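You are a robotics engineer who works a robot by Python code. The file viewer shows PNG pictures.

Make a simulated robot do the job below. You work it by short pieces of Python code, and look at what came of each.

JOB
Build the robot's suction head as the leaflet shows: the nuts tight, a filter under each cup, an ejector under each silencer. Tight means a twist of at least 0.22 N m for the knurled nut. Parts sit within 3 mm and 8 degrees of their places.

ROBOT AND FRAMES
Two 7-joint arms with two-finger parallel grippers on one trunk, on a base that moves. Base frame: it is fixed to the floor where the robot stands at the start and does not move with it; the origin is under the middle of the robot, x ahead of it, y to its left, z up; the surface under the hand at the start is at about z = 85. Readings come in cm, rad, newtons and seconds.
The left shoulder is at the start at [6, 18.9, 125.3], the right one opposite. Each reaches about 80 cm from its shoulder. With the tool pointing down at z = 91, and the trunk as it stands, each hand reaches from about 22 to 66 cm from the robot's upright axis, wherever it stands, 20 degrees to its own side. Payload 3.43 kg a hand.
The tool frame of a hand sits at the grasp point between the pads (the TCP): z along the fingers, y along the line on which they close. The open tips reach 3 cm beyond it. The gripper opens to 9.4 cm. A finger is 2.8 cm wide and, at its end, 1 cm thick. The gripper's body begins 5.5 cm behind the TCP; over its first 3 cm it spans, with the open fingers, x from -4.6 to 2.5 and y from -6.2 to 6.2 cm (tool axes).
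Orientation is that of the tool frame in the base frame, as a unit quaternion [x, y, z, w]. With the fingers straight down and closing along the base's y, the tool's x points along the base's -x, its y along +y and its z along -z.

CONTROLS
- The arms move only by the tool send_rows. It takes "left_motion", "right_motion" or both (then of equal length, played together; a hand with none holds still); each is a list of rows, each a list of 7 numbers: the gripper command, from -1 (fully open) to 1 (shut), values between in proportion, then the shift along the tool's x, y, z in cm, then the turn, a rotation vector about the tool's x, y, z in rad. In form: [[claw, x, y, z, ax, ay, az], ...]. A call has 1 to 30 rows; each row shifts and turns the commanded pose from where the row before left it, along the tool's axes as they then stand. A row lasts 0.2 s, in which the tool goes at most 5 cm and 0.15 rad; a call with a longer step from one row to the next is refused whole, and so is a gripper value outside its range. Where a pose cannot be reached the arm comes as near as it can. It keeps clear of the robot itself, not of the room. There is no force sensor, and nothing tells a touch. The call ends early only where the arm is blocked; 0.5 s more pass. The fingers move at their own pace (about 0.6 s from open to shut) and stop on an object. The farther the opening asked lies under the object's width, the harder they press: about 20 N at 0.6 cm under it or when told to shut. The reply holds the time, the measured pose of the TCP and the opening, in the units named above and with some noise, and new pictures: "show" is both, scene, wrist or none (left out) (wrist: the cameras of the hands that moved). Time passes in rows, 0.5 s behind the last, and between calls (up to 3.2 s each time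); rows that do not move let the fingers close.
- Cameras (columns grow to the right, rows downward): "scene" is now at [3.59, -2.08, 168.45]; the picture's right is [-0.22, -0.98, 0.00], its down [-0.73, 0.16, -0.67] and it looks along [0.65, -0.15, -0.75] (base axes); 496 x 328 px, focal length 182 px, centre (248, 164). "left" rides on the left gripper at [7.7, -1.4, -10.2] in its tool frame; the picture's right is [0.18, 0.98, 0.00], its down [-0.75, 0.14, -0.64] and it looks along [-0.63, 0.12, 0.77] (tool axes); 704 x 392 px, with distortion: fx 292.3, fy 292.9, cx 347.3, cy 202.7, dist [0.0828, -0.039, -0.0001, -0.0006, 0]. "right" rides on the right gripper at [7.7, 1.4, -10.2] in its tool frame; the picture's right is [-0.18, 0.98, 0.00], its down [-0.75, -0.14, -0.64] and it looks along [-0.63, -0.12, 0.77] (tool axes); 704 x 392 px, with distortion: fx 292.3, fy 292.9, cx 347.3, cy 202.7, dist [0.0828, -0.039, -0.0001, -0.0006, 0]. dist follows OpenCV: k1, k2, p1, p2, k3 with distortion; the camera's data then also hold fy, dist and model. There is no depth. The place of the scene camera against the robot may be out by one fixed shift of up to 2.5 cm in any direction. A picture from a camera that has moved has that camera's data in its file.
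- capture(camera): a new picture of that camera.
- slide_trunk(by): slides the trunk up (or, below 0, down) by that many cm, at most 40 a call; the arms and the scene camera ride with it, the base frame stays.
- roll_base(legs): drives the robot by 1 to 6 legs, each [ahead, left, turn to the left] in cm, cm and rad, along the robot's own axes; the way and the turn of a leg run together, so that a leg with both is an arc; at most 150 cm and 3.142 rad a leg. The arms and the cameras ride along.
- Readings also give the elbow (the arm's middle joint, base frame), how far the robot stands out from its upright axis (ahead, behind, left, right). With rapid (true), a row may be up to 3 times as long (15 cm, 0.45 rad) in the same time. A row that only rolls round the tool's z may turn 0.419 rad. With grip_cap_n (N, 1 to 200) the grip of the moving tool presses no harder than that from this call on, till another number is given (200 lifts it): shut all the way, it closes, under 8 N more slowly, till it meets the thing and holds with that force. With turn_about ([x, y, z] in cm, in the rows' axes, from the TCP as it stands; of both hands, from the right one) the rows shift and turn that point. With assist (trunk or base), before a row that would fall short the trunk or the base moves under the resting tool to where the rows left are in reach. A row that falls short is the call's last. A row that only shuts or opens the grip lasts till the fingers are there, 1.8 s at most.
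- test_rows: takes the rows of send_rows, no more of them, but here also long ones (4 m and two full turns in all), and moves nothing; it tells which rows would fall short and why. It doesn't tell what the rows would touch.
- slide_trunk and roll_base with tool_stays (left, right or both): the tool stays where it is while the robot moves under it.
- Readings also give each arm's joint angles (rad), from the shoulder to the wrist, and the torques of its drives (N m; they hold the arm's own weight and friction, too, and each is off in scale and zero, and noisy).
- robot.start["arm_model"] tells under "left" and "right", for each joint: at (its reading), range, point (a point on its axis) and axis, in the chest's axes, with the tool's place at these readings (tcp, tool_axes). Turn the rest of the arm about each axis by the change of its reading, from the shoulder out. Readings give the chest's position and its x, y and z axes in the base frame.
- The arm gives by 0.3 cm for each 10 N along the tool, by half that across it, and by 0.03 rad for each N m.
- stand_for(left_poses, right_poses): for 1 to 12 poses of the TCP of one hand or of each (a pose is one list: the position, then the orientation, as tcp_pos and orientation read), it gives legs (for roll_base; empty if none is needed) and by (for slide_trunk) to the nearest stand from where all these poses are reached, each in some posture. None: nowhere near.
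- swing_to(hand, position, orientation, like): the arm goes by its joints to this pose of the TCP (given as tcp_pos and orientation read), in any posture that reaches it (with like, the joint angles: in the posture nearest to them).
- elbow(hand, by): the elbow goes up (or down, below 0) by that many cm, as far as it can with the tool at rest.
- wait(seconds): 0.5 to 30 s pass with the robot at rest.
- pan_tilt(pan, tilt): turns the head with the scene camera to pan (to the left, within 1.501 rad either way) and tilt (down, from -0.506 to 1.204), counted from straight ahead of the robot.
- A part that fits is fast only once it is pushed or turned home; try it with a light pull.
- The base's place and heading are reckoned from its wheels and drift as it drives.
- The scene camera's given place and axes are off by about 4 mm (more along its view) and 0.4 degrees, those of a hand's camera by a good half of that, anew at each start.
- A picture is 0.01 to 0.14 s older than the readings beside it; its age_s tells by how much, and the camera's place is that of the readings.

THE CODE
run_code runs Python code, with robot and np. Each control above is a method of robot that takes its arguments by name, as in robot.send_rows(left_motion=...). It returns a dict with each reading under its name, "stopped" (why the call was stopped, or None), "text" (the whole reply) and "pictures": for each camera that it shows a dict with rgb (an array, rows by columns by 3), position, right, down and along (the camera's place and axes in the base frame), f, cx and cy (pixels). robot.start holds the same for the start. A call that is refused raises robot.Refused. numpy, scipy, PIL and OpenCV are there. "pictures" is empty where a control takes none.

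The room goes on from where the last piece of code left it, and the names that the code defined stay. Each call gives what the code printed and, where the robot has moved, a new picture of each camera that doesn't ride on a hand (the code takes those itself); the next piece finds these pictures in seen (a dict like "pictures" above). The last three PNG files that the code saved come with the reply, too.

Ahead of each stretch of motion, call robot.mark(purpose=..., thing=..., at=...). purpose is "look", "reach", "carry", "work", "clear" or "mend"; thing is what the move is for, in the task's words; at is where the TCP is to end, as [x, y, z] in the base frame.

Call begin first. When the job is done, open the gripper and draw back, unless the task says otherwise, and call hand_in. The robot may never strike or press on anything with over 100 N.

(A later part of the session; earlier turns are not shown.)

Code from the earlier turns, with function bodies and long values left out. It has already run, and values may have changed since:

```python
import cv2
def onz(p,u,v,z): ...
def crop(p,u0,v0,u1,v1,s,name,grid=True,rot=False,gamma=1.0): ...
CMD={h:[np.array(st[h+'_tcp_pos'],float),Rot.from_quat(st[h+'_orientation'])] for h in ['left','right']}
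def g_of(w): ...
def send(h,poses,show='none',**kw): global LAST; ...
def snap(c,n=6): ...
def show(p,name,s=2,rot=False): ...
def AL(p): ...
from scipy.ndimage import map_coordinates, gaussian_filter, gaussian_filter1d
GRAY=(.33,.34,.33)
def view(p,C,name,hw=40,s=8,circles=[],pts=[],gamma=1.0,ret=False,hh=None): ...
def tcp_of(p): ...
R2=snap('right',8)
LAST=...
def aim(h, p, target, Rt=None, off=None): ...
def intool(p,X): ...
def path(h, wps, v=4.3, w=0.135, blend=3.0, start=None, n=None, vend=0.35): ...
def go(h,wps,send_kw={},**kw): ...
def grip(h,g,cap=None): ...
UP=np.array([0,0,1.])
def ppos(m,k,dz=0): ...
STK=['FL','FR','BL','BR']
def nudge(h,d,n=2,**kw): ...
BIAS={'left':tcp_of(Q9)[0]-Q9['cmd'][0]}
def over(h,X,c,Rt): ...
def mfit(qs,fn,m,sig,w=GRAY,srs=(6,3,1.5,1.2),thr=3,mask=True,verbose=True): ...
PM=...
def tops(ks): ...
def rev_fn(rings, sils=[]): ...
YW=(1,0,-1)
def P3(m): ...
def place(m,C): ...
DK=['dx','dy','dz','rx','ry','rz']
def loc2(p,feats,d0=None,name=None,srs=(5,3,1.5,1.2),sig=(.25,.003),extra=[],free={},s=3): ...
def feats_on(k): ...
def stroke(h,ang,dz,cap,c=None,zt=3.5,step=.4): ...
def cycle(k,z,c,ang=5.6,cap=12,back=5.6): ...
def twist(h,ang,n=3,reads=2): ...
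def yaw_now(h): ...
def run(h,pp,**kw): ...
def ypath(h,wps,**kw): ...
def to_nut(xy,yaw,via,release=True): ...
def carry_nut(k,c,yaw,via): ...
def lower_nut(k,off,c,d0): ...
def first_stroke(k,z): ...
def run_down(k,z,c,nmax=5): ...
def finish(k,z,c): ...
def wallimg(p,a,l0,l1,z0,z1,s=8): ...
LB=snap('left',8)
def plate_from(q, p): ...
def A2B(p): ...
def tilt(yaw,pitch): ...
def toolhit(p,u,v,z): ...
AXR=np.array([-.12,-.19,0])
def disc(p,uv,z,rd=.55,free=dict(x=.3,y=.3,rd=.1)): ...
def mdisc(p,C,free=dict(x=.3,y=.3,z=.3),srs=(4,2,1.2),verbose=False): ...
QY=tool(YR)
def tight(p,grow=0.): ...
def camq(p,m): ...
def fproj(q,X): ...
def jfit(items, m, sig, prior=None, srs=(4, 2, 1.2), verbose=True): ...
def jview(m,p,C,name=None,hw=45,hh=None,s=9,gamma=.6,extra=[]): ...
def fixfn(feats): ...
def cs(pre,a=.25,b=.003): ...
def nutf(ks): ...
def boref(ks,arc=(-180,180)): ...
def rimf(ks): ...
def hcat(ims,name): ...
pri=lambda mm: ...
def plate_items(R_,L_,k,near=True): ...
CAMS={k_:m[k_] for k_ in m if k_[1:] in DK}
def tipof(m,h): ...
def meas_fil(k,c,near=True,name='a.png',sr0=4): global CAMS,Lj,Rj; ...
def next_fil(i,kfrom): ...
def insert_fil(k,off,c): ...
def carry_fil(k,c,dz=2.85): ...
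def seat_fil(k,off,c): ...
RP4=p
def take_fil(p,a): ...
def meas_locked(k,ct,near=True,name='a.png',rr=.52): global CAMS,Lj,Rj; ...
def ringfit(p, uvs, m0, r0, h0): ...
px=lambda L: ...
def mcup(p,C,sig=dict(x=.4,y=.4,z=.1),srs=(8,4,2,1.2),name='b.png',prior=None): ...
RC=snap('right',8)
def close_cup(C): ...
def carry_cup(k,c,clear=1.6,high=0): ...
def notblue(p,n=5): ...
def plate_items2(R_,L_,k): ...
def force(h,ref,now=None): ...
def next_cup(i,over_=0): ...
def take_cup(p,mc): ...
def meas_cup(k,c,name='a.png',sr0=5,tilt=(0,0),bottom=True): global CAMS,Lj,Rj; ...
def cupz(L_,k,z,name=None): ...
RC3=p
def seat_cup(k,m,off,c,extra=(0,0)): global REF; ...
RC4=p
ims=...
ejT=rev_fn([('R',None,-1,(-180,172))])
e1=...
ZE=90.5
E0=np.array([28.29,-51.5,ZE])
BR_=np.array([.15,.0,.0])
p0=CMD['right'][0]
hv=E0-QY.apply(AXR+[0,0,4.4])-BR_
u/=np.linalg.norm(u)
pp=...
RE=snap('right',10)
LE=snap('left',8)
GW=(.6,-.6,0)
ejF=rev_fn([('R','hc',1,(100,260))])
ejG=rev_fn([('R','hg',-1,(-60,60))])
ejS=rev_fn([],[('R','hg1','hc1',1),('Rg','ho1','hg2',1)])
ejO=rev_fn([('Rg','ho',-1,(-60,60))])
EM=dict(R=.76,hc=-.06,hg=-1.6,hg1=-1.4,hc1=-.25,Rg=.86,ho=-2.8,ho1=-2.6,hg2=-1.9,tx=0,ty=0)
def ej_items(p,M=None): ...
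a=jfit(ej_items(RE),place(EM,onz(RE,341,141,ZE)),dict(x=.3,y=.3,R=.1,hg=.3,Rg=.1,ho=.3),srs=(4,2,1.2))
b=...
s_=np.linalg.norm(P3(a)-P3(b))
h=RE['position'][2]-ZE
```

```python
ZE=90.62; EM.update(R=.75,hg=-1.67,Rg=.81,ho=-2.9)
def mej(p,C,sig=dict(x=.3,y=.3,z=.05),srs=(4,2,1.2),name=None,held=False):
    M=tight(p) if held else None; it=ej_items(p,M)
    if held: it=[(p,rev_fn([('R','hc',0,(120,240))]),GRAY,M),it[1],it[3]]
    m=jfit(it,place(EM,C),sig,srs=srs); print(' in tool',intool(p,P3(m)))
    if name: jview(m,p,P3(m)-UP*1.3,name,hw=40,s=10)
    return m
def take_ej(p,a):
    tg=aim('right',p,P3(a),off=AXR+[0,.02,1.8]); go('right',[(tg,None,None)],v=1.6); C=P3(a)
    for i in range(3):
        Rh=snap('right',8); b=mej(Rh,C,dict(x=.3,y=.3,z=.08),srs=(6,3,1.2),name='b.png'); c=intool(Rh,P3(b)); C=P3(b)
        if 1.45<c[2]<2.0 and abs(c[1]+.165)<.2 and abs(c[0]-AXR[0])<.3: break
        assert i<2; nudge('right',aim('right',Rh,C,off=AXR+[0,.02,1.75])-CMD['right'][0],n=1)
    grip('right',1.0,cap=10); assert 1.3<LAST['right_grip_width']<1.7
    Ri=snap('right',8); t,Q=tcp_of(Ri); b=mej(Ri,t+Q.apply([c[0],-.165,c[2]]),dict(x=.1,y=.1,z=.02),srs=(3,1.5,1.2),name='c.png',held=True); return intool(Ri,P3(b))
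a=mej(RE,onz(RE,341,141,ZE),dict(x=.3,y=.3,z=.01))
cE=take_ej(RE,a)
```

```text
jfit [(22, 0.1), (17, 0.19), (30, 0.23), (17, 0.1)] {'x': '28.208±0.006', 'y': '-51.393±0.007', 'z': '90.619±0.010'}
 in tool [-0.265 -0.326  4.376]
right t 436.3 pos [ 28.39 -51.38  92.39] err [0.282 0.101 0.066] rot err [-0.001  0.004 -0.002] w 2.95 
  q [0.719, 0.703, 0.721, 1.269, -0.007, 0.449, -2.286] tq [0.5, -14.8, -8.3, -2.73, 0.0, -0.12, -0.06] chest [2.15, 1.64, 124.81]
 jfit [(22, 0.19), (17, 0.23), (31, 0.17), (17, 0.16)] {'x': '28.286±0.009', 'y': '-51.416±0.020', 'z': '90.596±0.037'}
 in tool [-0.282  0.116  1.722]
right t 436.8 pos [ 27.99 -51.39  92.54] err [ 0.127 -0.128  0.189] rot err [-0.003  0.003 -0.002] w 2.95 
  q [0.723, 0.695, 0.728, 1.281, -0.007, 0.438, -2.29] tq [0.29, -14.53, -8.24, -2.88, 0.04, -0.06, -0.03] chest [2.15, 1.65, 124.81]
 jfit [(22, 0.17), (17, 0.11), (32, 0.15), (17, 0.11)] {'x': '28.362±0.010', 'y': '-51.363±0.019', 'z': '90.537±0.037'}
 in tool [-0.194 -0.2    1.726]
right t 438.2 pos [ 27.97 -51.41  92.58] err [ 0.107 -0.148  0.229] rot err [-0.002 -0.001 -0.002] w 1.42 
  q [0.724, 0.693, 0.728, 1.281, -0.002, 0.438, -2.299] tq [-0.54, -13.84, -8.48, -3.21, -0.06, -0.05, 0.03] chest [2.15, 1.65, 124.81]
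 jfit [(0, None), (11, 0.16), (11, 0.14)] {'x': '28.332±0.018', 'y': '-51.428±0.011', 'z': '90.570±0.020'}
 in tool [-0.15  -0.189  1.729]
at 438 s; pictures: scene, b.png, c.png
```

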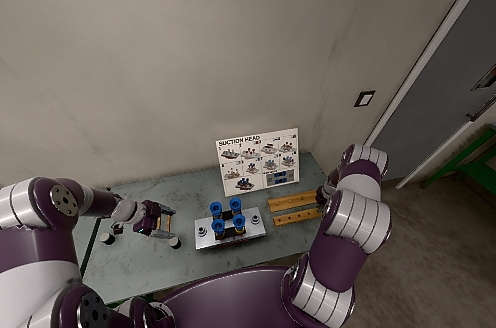

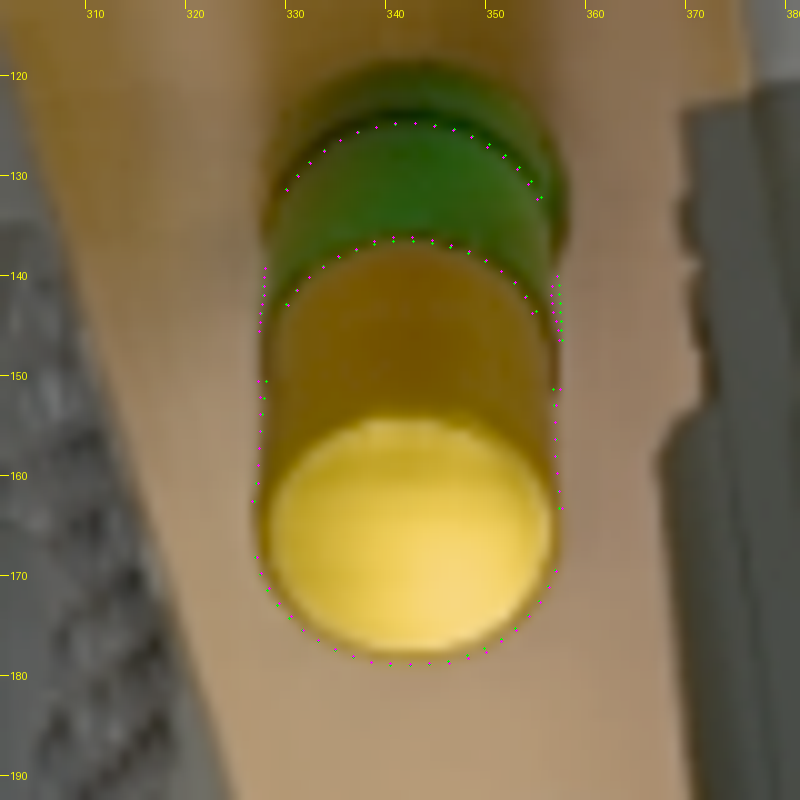

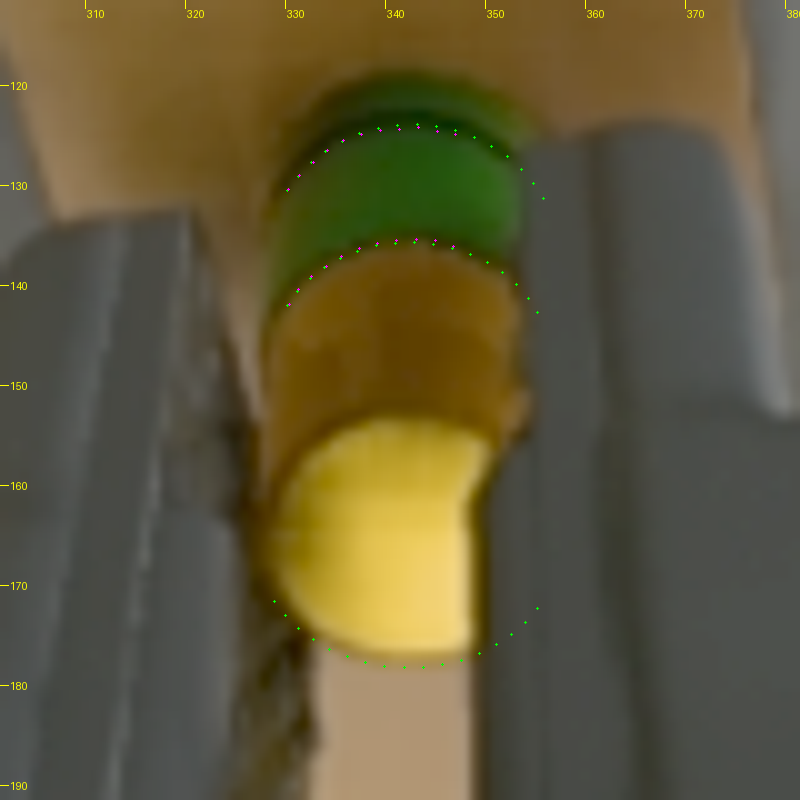

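```python
cE=np.array([-.15,-.175,1.73]); BIAS['right']=np.array([.2,-.02,-.2]); DZP=PM['dzp']
k='PL'; hv=over('right',ppos(PM,k,DZP+1.0+5.6),cE,QY); p0=CMD['right'][0]
robot.mark(purpose='carry',thing='ejector',at=(hv-UP*4.3).tolist())
u=(p0-hv)*[1,1,0]; u/=np.linalg.norm(u); top=np.r_[hv[:2],111.5]
pp=path('right',[(p0+UP*5.5,None,None),(top+u*23,QY,None),(top,None,None),(hv,None,None)],blend=[2.2,4,3.3]); print(len(pp),[ tuple(round(float(x),1) for x in AL(a[0])) for a in pp]); run('right',pp)
Rj=snap('right',8); show(Rj,'a.png'); Lj=snap('left',10); crop(Lj,300,60,400,200,7,'b.png',gamma=.7)
```

```text
19 [(38.5, -43.9, 94.0), (38.5, -43.6, 97.1), (38.5, -40.3, 99.4), (38.5, -36.5, 101.0), (38.5, -32.7, 102.6), (38.5, -28.9, 104.2), (38.5, -25.1, 105.9), (38.5, -21.3, 107.5), (38.5, -17.5, 109.1), (38.6, -13.6, 110.6), (38.6, -9.6, 111.4), (38.6, -5.4, 111.5), (38.6, -1.3, 111.5), (38.6, 2.8, 111.5), (38.6, 7.0, 111.5), (38.6, 10.7, 110.2), (38.6, 11.1, 106.4), (38.6, 11.1, 103.7), (38.6, 11.1, 102.2)]
right t 443.0 pos [ 40.26   2.53 102.11] err [ 0.129  0.163 -0.118] rot err [-0.002 -0.001 -0.   ] w 1.42 
  q [-0.73, 0.492, 0.623, 1.408, -0.003, 0.618, -0.843] tq [0.19, -13.79, -8.84, -3.42, -0.01, -0.03, 0.03] chest [2.02, 1.69, 124.74]
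at 443 s; pictures: scene, a.png, b.png
```

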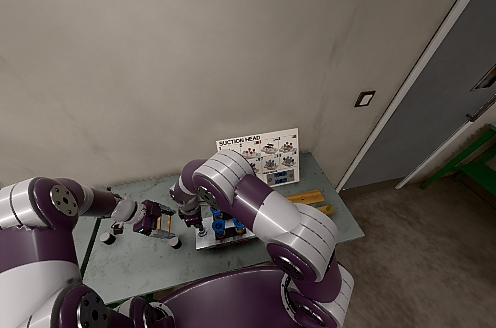

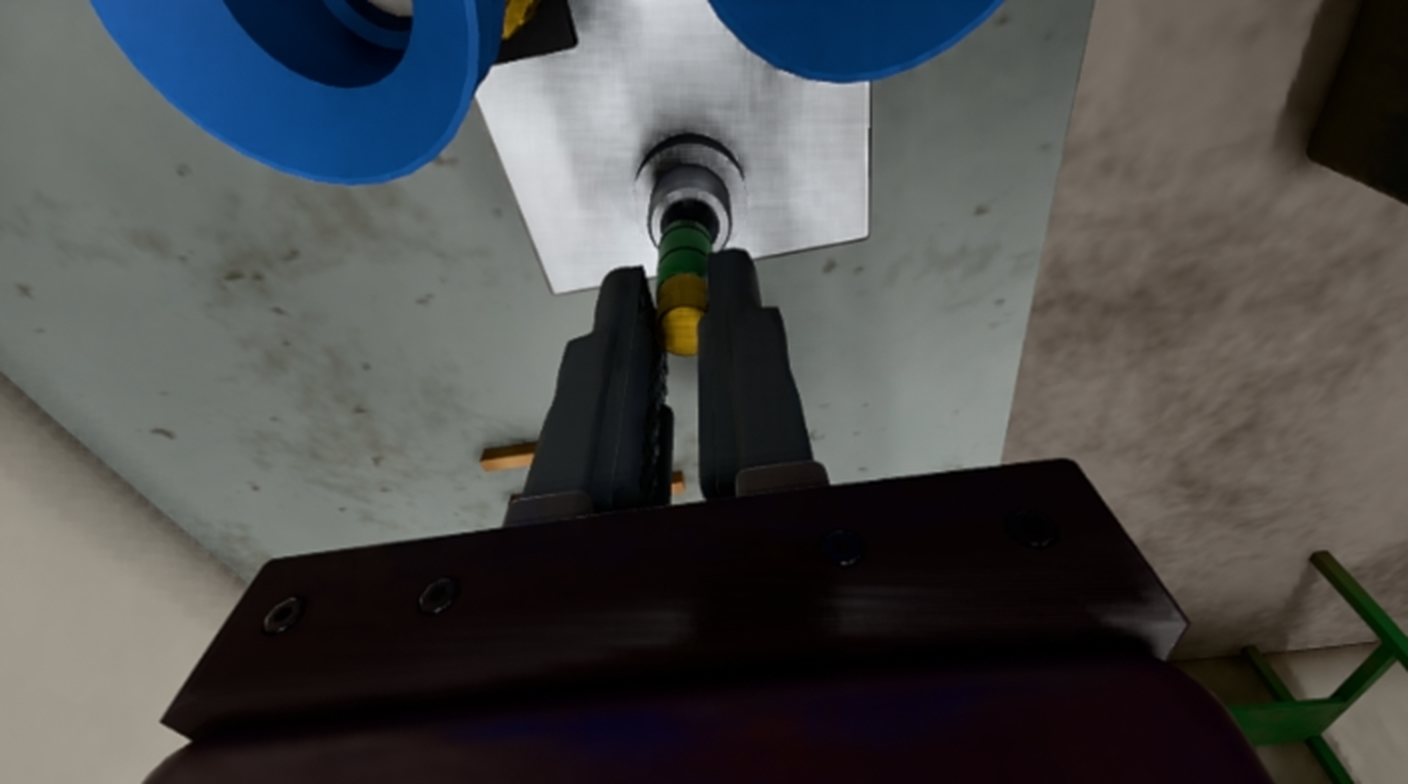

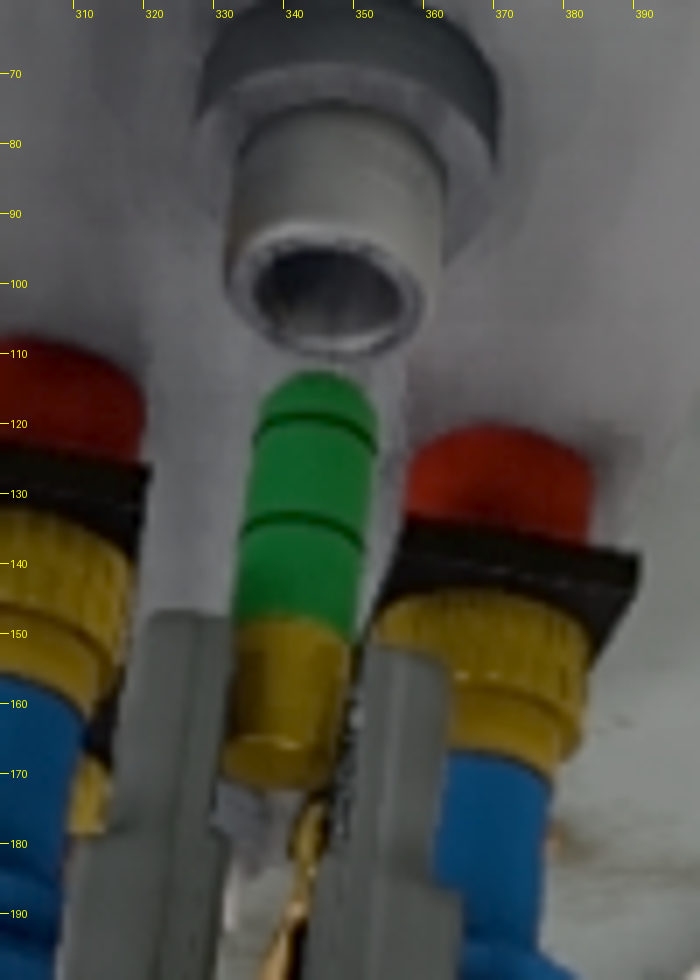

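```python
GN=(-.5,1,-.5)
def notgreen(p,n=5):
    a=gaussian_filter(p['rgb'].astype(np.float32),(.6,.6,0)); b=(a[...,1]-a[...,2])>.35*a[...,1]+5
    return cv2.erode((~b).astype(np.uint8),np.ones((n,n),np.uint8))
def portf(k,top=True,full=False): return ([(k,DZP,PM['pi'],1,(-180,180) if full else (-95,96),0),(k,DZP,PM['po'],-1,(-70,71),0)] if top else [])+[(k,PM['dzf'],PM['pf'],-1,(-60,61),0),(k,PM['dzb'],PM['pf'],1,(-60,61),0)]
def plate_items3(R_,L_,k,top=True):
    NR=tight(R_)&notblue(R_); NL=tight(L_)&notblue(L_)
    return [(R_,fixfn(portf(k,top)+['edges']),GRAY,NR&notgreen(R_)),(R_,fixfn([f_ for f_ in nutf(STK) if f_[2]>1.5]),YW,NR,.5),
            (L_,fixfn(portf('PL',top or k=='PR')+portf('PR',False)+['edges']),GRAY,NL&notgreen(L_),.7),(L_,fixfn([f_ for f_ in nutf(['FL','BL']) if f_[2]>1.5]),YW,NL)]
ejO2=rev_fn([('Rg','ho',-1,(-60,60)),('Rg','hp',-1,(-60,60))]); ejSL=rev_fn([],[('Rg','hp1','hg2',-1)]); ejF2=rev_fn([('R','hc',0,(130,230))])
EM.update(hp=-4.45,hp1=-4.3,hg2=-1.9,hb=-5.2)
def meas_ej(k,c,name='a.png',free={},top=True,tilt=(0,0),sr0=5):
    global CAMS,Rj,Lj
    Rj=snap('right',8); Lj=snap('left',8); IP=plate_items3(Rj,Lj,k,top); M=tight(Rj); ML=tight(Lj)&notblue(Lj,3)
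    m=jfit(IP,CAMS,{**cs('r',.2),**cs('l',.2)},srs=(sr0,2),verbose=False); t,Q=tcp_of(camq(Rj,m)); m=place({**m,**EM},t+Q.apply(c)); m.update(tx=tilt[0],ty=tilt[1])
    pri=lambda mm:(intool(camq(Rj,mm),P3(mm))-c)/[.15,.05,.2]
    it=[(Rj,ejG,GW,M),(Lj,ejG,GW,ML),(Rj,ejF2,(.5,.5,-1),None)]+([(Rj,ejO2,(0,1,0),M),(Lj,ejO2,(0,1,0),ML),(Lj,ejSL,GN,ML)] if top else [])
    m=jfit(IP+it,m,{**cs('r',.2),**cs('l',.2),'x':.3,'y':.3,'z':.3,'tx':.03,'ty':.03,**free},prior=pri,srs=(3.5,2,1.2))
    CAMS={k_:m[k_] for k_ in m if k_[1:] in DK}; off=tipof(m,EM['hb'])-ppos(PM,k,DZP); c2=intool(camq(Rj,m),P3(m)); print(' tip off',off,'top',P3(m)-ppos(PM,k,DZP),'in tool',c2)
    ex=[(tipof(m,EM['hb']),.6)]
    hcat([jview(m,Rj,tipof(m,-4.5),hw=45,hh=65,s=7,extra=ex),jview(m,Lj,tipof(m,-4.5),hw=32,hh=50,s=9,extra=ex)],name); return m,off,c2
m,off,c=meas_ej(k,cE,free=dict(hp=.2,Rg=.05,ho=.1))
```

```text
jfit [(82, 0.12), (1, 1.01), (79, 0.12), (26, 0.14), (11, 0.08), (17, 0.03), (0, None), (28, 0.07), (28, 0.09), (16, 0.1)] {'x': '40.523±0.023', 'y': '2.306±0.021', 'z': '100.252±0.021', 'tx': '-0.014±0.005', 'ty': '-0.009±0.006', 'hp': '-4.867±0.024', 'Rg': '0.774±0.010', 'ho': '-2.916±0.019'}
  cam r [-0.145  0.072 -0.143  1.852 -1.378 -1.435]
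  cam l [ 0.03   0.014 -0.158 -1.519 -0.22   1.042]
 tip off [ 0.037 -0.224  1.354] top [-0.01  -0.151  6.554] in tool [-0.093 -0.165  1.55 ]
at 443 s; pictures: a.png
```

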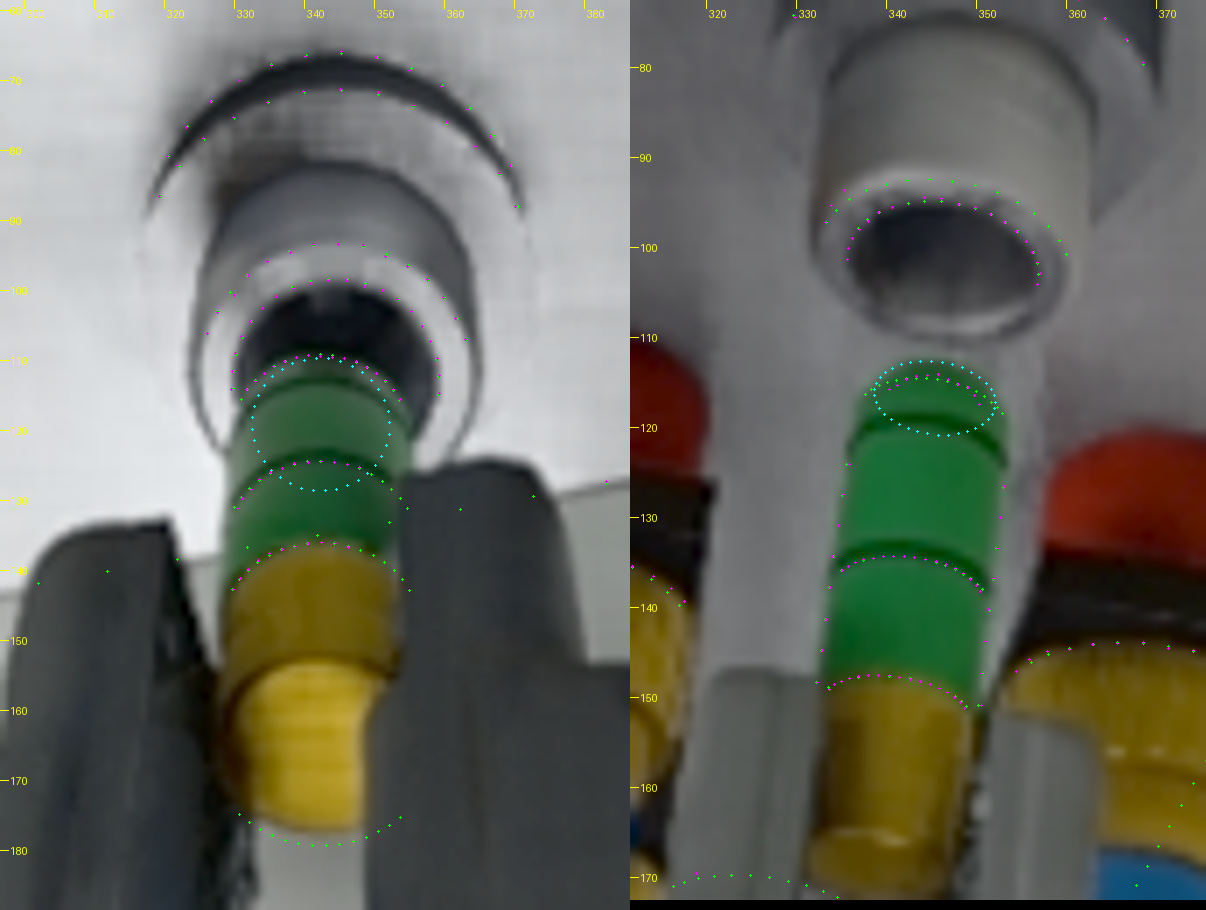

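```python
EM.update(hp=-4.87,Rg=.775,ho=-2.92,hp1=-4.3)
REF=LAST; p0=CMD['right'][0]; lat=np.array([-.02,.19,0])
go('right',[(p0+lat-UP*.6,None,None),(p0+lat+UP*(-1.3-off[2]),None,None)],v=.8,blend=.2); F=force('right',REF)
ejO2=rev_fn([('Rg','ho',-1,(-60,60))]); ejSL=rev_fn([],[('Rg','hp2','hg2',-1)]); EM['hp2']=-3.4
m,off,c=meas_ej(k,c,tilt=(m['tx'],m['ty']))
```

```text
right t 444.7 pos [40.21  2.58 99.51] err [ 0.099  0.023 -0.064] rot err [-0.003  0.    -0.   ] w 1.42 
  q [-0.73, 0.552, 0.642, 1.381, -0.003, 0.569, -0.841] tq [0.32, -14.1, -8.54, -3.23, -0.06, -0.11, -0.05] chest [2.02, 1.68, 124.74]
  force on the part ~ [ 0.4 -0.2 -0.7]
 jfit [(52, 0.11), (2, 0.8), (57, 0.17), (21, 0.13), (11, 0.22), (17, 0.1), (4, 1.37), (11, 0.06), (17, 0.03), (16, 0.13)] {'x': '40.556±0.027', 'y': '2.347±0.023', 'z': '97.693±0.017', 'tx': '0.012±0.009', 'ty': '-0.003±0.010'}
  cam r [-0.023 -0.041 -0.187  0.329  0.61  -2.069]
  cam l [ 0.045  0.046 -0.112 -0.696  0.423  0.914]
 tip off [ 0.039 -0.05  -1.204] top [ 0.023 -0.11   3.995] in tool [-0.092 -0.155  1.583]
at 445 s; pictures: scene, a.png
```

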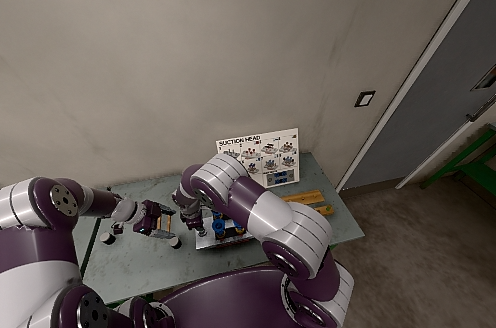

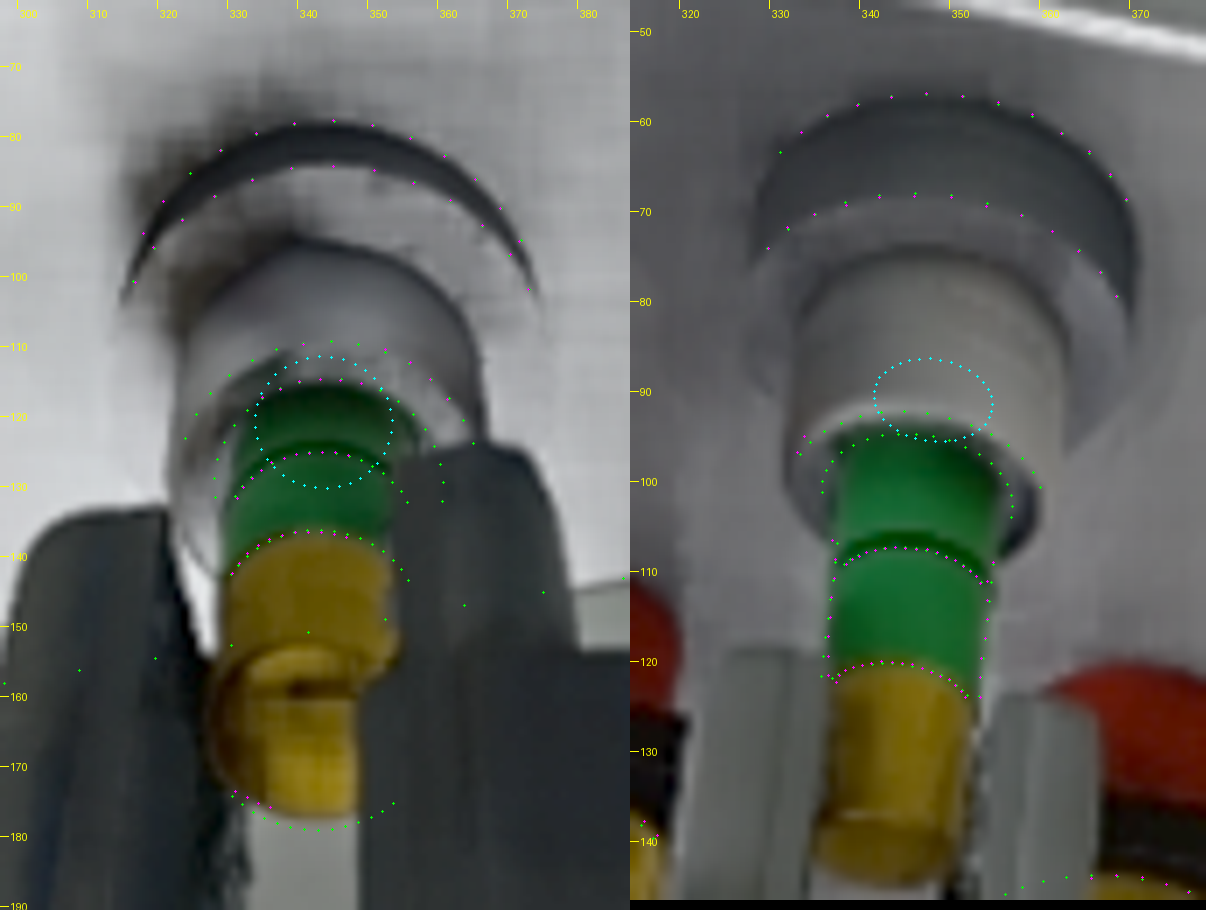

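```python
PMs=dict(PM); q_=loc2(LB,feats_on('FL'),None,None)
ex=[(ppos(PM,'PL',DZP-d_),.95) for d_ in (2.4,2.8,3.2)]
view(q_,ppos(PM,'PL',DZP),'a.png',hw=22,s=20,circles=ex)
fl=rev_fn([('r',None,-1,(140,220))]); C=ppos(PM,'PL',DZP-2.8)
mm=mfit(q_,fl,dict(x=C[0],y=C[1],z=C[2],r=.95),dict(z=1.),srs=(5,2,1.2),mask=False); print('floor',mm['z']-PM['zt']-DZP)
```

```text
loc [ 0.153 -0.044 -0.044] [-3.757  0.134 -0.611] n 148 mad 0.10 {}
 mfit {'z': 90.506} n 11 mad 0.09
floor -3.1915654465567354
at 445 s; pictures: a.png
```

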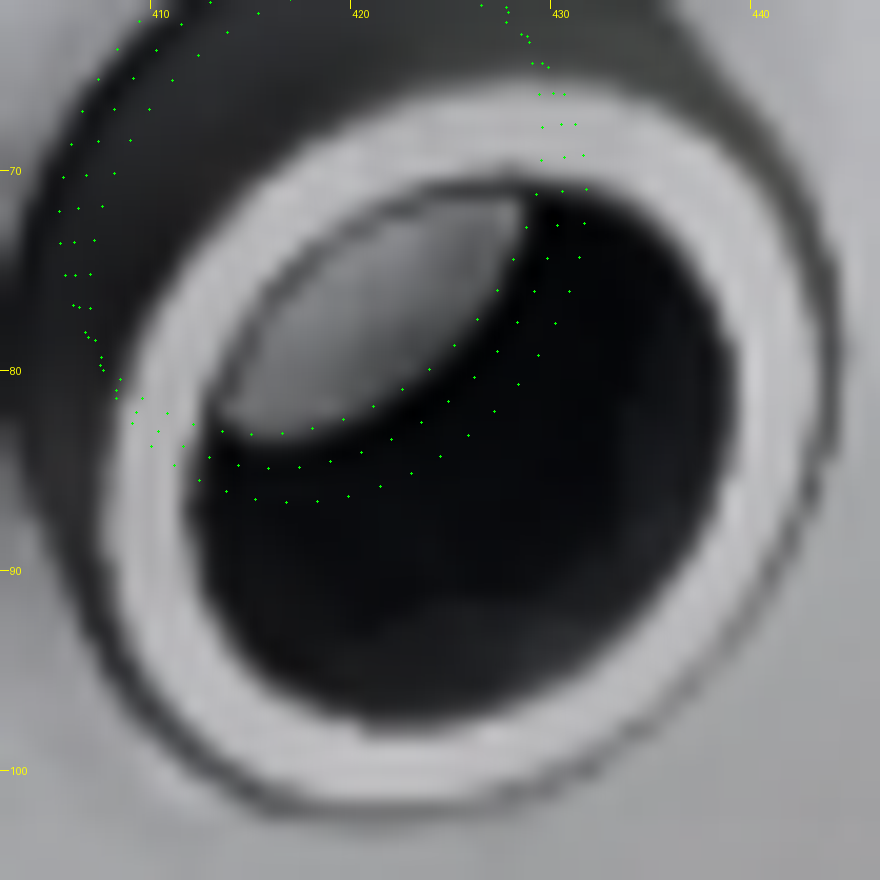

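```python
robot.mark(purpose='work',thing='ejector',at=(CMD['right'][0]-UP*1.8).tolist())
REF=LAST; e0=LAST['right_tcp_pos'][2]-CMD['right'][0][2]; p0=CMD['right'][0]; d=3.0+off[2]+.42; lat=np.array([-.02,.07,0])
send('right',[(p0,QY,1.0)]+[(p0+lat*s-UP*d*s,QY,1.0) for s in (.15,.38,.6,.8,.93,1)],grip_cap_n=200); F=force('right',REF)
m,off,c2=meas_ej(k,c,top=False)
```

```text
right t 446.3 pos [40.33  2.71 97.8 ] err [0.239 0.083 0.442] rot err [-0.005  0.003 -0.002] w 1.39 
  q [-0.731, 0.602, 0.648, 1.349, -0.003, 0.546, -0.841] tq [0.36, -8.83, -5.91, -2.61, 0.05, -0.77, -0.05] chest [1.93, 1.67, 124.91]
  force on the part ~ [  2.1   2.8 -13. ]
 jfit [(40, 0.09), (3, 0.57), (65, 0.24), (19, 0.21), (11, 0.43), (17, 0.11), (10, 0.83)] {'x': '40.492±0.025', 'y': '2.375±0.032', 'z': '95.980±0.020', 'tx': '0.059±0.024', 'ty': '-0.025±0.022'}
  cam r [ 0.07   0.072 -0.121  0.976  1.859 -1.341]
  cam l [ 0.094 -0.031  0.039 -2.618 -0.399  1.661]
 tip off [ 0.086  0.223 -2.907] top [-0.041 -0.082  2.282] in tool [-0.028 -0.138  1.618]
at 446 s; pictures: scene, a.png
```

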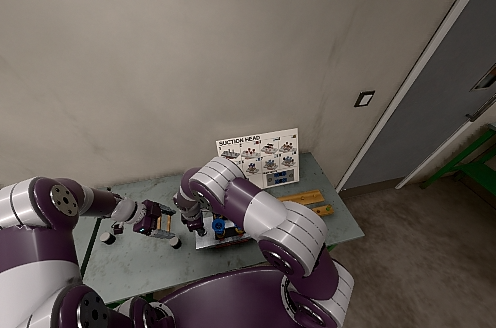

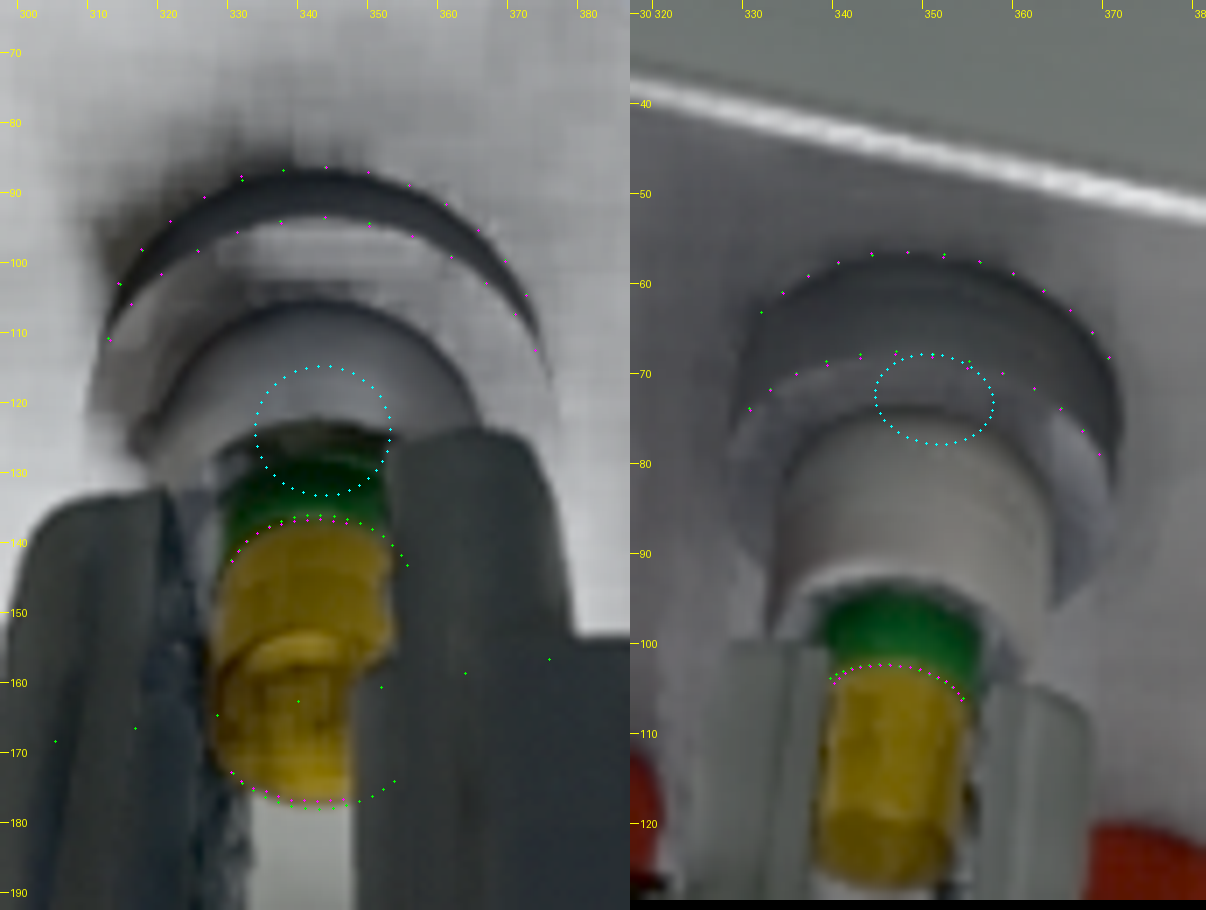

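```python
e1=LAST['right_tcp_pos'][2]-CMD['right'][0][2]
def ejz(L_,k,z):
    IP=plate_items3(Rj,L_,k,False)[2:]; m=jfit(IP,CAMS,cs('l',.2),srs=(3,1.2),verbose=False); m=place({**m,**EM},ppos(PM,k,DZP+z))
    m=jfit([(L_,ejG,GW,None)],m,{'x':.04,'y':.02,'z':.3},srs=(4,2,1.2),verbose=False); z=m['z']-PM['zt']-DZP; print(' side view: ejector top above port %.3f'%z)
    return z,jview(m,L_,ppos(PM,k,DZP+.5),None,hw=26,hh=34,s=12)
z1,i1=ejz(Lj,k,2.28)
nudge('right',[0,0,e1-e0+.2],n=2); force('right',REF)
L_=snap('left',10); z2,i2=ejz(L_,k,2.28); hcat([i1,i2],'b.png')
```

```text
side view: ejector top above port 2.322
right t 447.2 pos [40.2   2.76 97.91] err [ 0.109  0.133 -0.154] rot err [-0.005  0.003 -0.002] w 1.39 
  q [-0.733, 0.592, 0.649, 1.358, -0.005, 0.545, -0.838] tq [-0.33, -14.66, -8.63, -3.36, 0.08, -0.23, 0.03] chest [2.13, 1.63, 124.9]
  force on the part ~ [-0.6  1.3  0.1]
 side view: ejector top above port 2.394
at 447 s; pictures: scene, b.png
```

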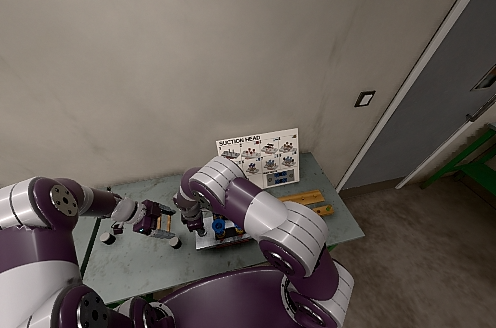

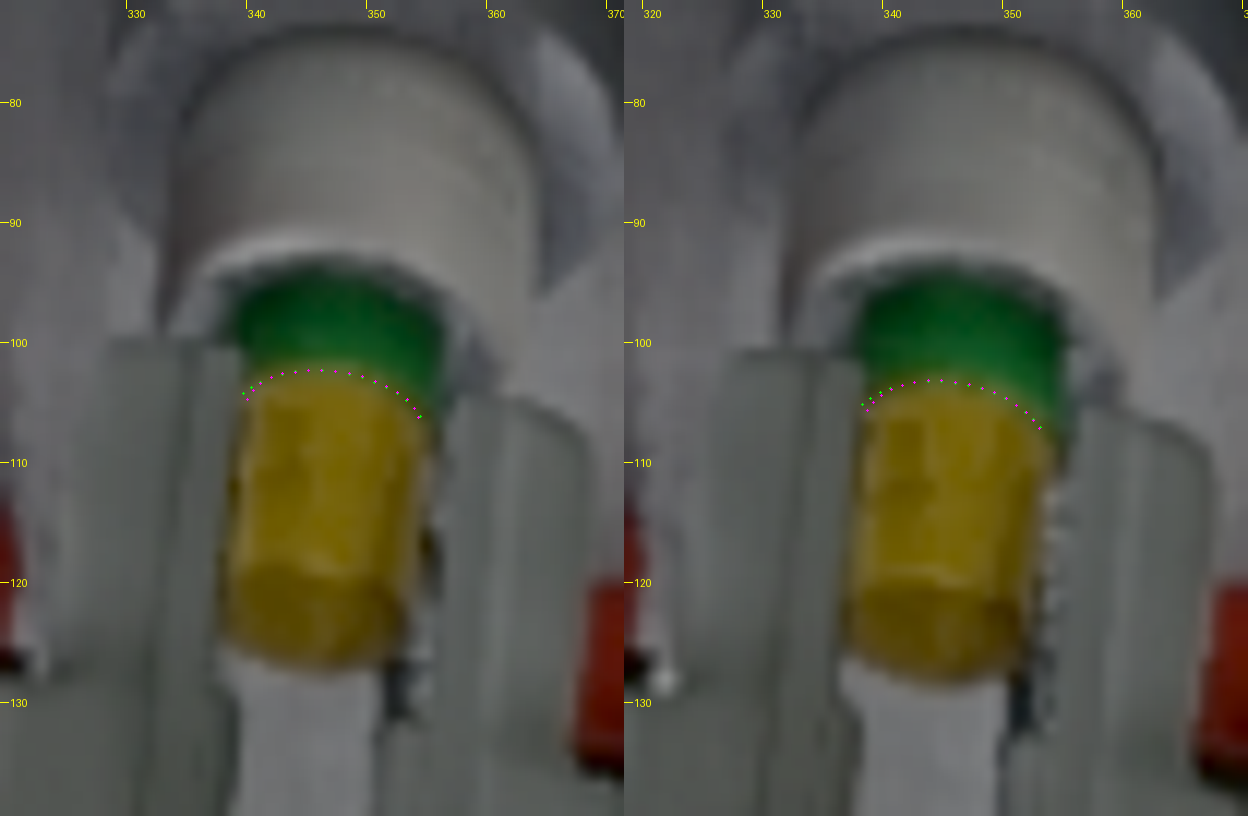

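```python
p0=CMD['right'][0]-UP*.2; robot.mark(purpose='clear',thing='ejector',at=(p0+UP*9).tolist())
send('right',[(p0,QY,1.0),(p0,QY,g_of(2.9))])
E1=np.array([27.25,-56.36,90.58]); BR_=np.array([.15,-.03,.05]); hv=E1-QY.apply(AXR+[0,0,4.2])-BR_
robot.mark(purpose='reach',thing='ejector',at=(hv-UP*2.5).tolist())
u=(hv-p0)*[1,1,0]; u/=np.linalg.norm(u); top=np.r_[p0[:2],107.8]
pp=path('right',[(top,None,None),(top+u*22,None,None),(hv+UP*2.3,None,None),(hv,None,None)],blend=[3,4,2]); print(len(pp),[ tuple(round(float(x),1) for x in AL(a[0])) for a in pp]); run('right',pp)
L_=snap('left',10); z2,i2=ejz(L_,'PL',2.28); i2.save('d.png')
RE2=snap('right',10); a=mej(RE2,E1,dict(x=.3,y=.3,z=.05),srs=(9,5,2,1.2),name='a.png')
```

```text
right t 447.8 pos [40.38  2.59 97.66] err [ 0.289 -0.037 -0.204] rot err [-0.005  0.003 -0.002] w 2.89 
  q [-0.735, 0.6, 0.649, 1.351, -0.007, 0.543, -0.836] tq [0.0, -14.41, -8.46, -3.11, 0.07, -0.1, -0.05] chest [2.13, 1.66, 124.91]
19 [(38.5, 11.4, 99.6), (38.5, 11.4, 102.7), (38.5, 10.8, 106.9), (38.5, 6.8, 107.8), (38.5, 2.6, 107.8), (38.6, -1.7, 107.8), (38.6, -5.9, 107.8), (38.6, -10.1, 107.6), (38.6, -14.3, 106.8), (38.6, -18.4, 105.6), (38.6, -22.4, 104.5), (38.6, -26.5, 103.3), (38.6, -30.6, 102.2), (38.6, -34.7, 101.1), (38.6, -38.8, 99.9), (38.6, -42.9, 98.8), (38.6, -46.7, 97.7), (38.6, -48.9, 96.2), (38.6, -49.1, 94.7)]
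right t 452.7 pos [ 27.33 -56.45  94.69] err [ 0.441 -0.042 -0.04 ] rot err [-0.004  0.002 -0.002] w 2.89 
  q [0.803, 0.757, 0.595, 1.208, -0.005, 0.578, -2.374] tq [-0.02, -15.35, -8.76, -3.46, -0.02, -0.07, 0.01] chest [2.06, 1.46, 124.49]
 side view: ejector top above port 2.255
 jfit [(22, 0.2), (17, 0.2), (32, 0.2), (17, 0.11)] {'x': '27.335±0.009', 'y': '-56.418±0.018', 'z': '90.610±0.038'}
 in tool [-0.439  0.186  3.961]
at 453 s; pictures: scene, d.png, a.png
```

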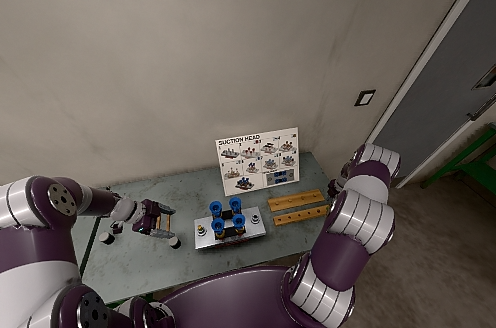

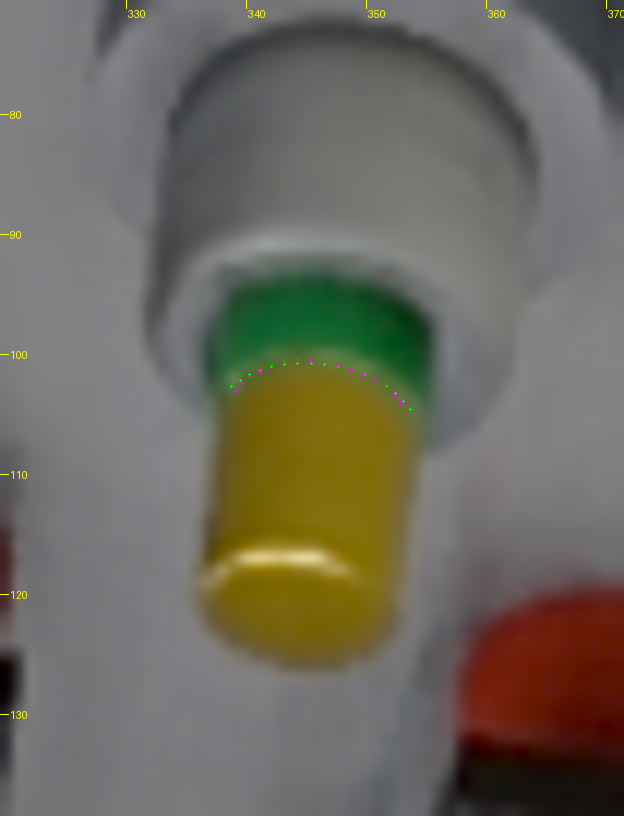

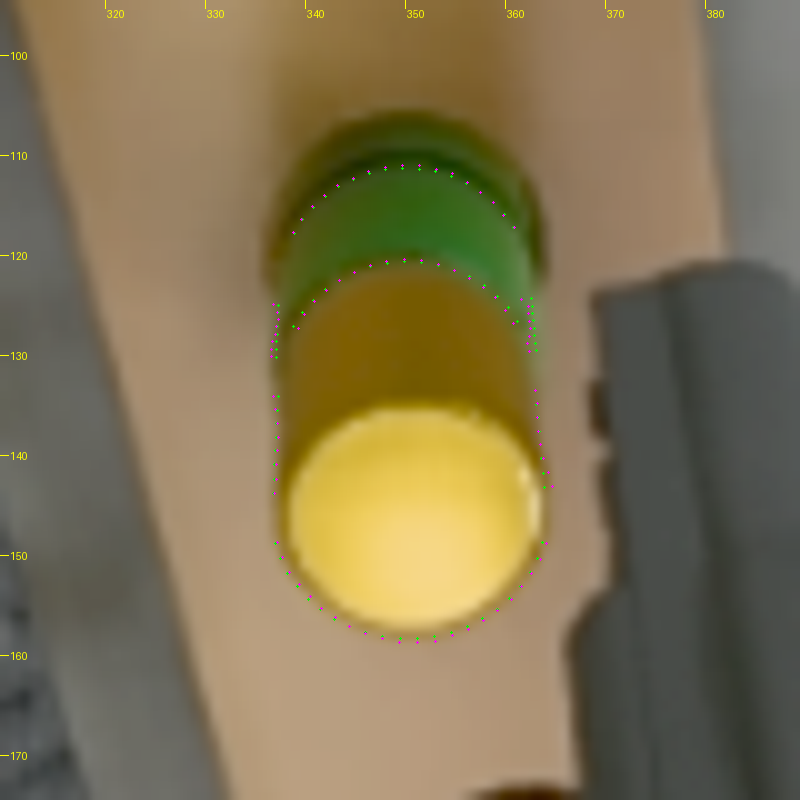

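```python
def take_ej(p,a,extra):
    tg=aim('right',p,P3(a),off=AXR+[0,.02,1.85])+extra; go('right',[(tg,None,None)],v=1.6); C=P3(a)
    for i in range(3):
        Rh=snap('right',8); b=mej(Rh,C,dict(x=.3,y=.3,z=.08),srs=(6,3,1.2),name='b.png'); c=intool(Rh,P3(b)); C=P3(b)
        if 1.5<c[2]<2.1 and abs(c[1]+.165)<.22 and abs(c[0]-AXR[0])<.3: break
        assert i<2; nudge('right',(aim('right',Rh,C,off=AXR+[0,.02,1.8])-CMD['right'][0])*.8,n=1)
    grip('right',1.0,cap=10); assert 1.3<LAST['right_grip_width']<1.7
    Ri=snap('right',8); t,Q=tcp_of(Ri); b=mej(Ri,t+Q.apply([c[0],-.165,c[2]]),dict(x=.1,y=.1,z=.02),srs=(3,1.5,1.2),name='c.png',held=True); return intool(Ri,P3(b))
cE=take_ej(RE2,a,np.array([.2,-.03,0]))
cE=cE+[.05,0,-.15]; BIAS['right']=np.array([.2,-.1,-.2])
k='PR'; hv=over('right',ppos(PM,k,DZP+1.1+5.2),cE,QY); p0=CMD['right'][0]
robot.mark(purpose='carry',thing='ejector',at=(hv-UP*4.0).tolist())
u=(p0-hv)*[1,1,0]; u/=np.linalg.norm(u)
pp=path('right',[(p0+UP*5.5,None,None),(hv+u*5+UP*1.7,QY,None),(hv+UP*1.6,None,None),(hv,None,None)],blend=[2.2,2.5,1.6]); print(len(pp),[ tuple(round(float(x),1) for x in AL(a[0])) for a in pp]); run('right',pp)
ejO2=rev_fn([('Rg','ho',-1,(-60,60)),('Rg','hp',-1,(-60,60))]); ejSL=rev_fn([],[('Rg','hp1','hg2',-1)])
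m,off,c=meas_ej(k,cE); show(Rj,'d.png')
```

```text
right t 453.7 pos [ 27.14 -56.11  92.71] err [ 0.339 -0.042  0.093] rot err [-0.004  0.002 -0.002] w 2.89 
  q [0.803, 0.81, 0.614, 1.189, -0.007, 0.525, -2.374] tq [-0.09, -15.84, -8.47, -3.13, -0.02, -0.11, 0.01] chest [2.06, 1.48, 125.08]
 jfit [(22, 0.15), (17, 0.19), (32, 0.3), (17, 0.1)] {'x': '27.313±0.009', 'y': '-56.454±0.019', 'z': '90.586±0.038'}
 in tool [ 0.037 -0.173  1.87 ]
right t 454.7 pos [ 27.12 -56.09  92.69] err [ 0.319 -0.022  0.073] rot err [-0.001  0.004 -0.   ] w 1.4 
  q [0.803, 0.813, 0.613, 1.187, -0.007, 0.531, -2.372] tq [-0.27, -14.62, -8.72, -3.48, -0.03, -0.01, 0.04] chest [2.05, 1.49, 125.08]
 jfit [(1, 0.15), (12, 0.09), (12, 0.07)] {'x': '27.330±0.014', 'y': '-56.308±0.011', 'z': '90.703±0.020'}
 in tool [-0.044 -0.169  1.868]
12 [(38.5, -48.8, 94.3), (38.5, -48.4, 97.4), (38.5, -44.5, 98.9), (38.6, -40.4, 99.6), (38.6, -36.2, 100.3), (38.7, -32.0, 101.0), (38.7, -27.8, 101.8), (38.8, -23.6, 102.5), (38.8, -19.4, 103.2), (38.9, -15.4, 103.6), (38.9, -12.7, 103.3), (38.9, -12.2, 101.9)]
right t 458.2 pos [ 35.47 -20.28 101.93] err [0.207 0.196 0.014] rot err [-0.001  0.004 -0.   ] w 1.4 
  q [-0.147, 0.218, 0.771, 1.77, -0.003, 0.386, -1.426] tq [0.1, -9.77, -7.79, -2.77, -0.07, -0.02, 0.06] chest [2.06, 1.71, 124.96]
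 jfit [(80, 0.14), (5, 0.46), (80, 0.14), (26, 0.16), (12, 0.09), (17, 0.21), (0, None), (29, 0.08), (27, 0.12), (16, 0.26)] {'x': '35.729±0.026', 'y': '-20.588±0.023', 'z': '99.966±0.025', 'tx': '-0.011±0.005', 'ty': '0.001±0.006'}
  cam r [-0.219  0.223 -0.161  1.481 -0.985 -0.703]
  cam l [ 0.195  0.055  0.026 -3.008 -0.082 -1.816]
 tip off [ 0.097 -0.027  1.069] top [0.102 0.029 6.268] in tool [ 0.025 -0.158  1.7  ]
at 458 s; pictures: scene, c.png, a.png, d.png
```

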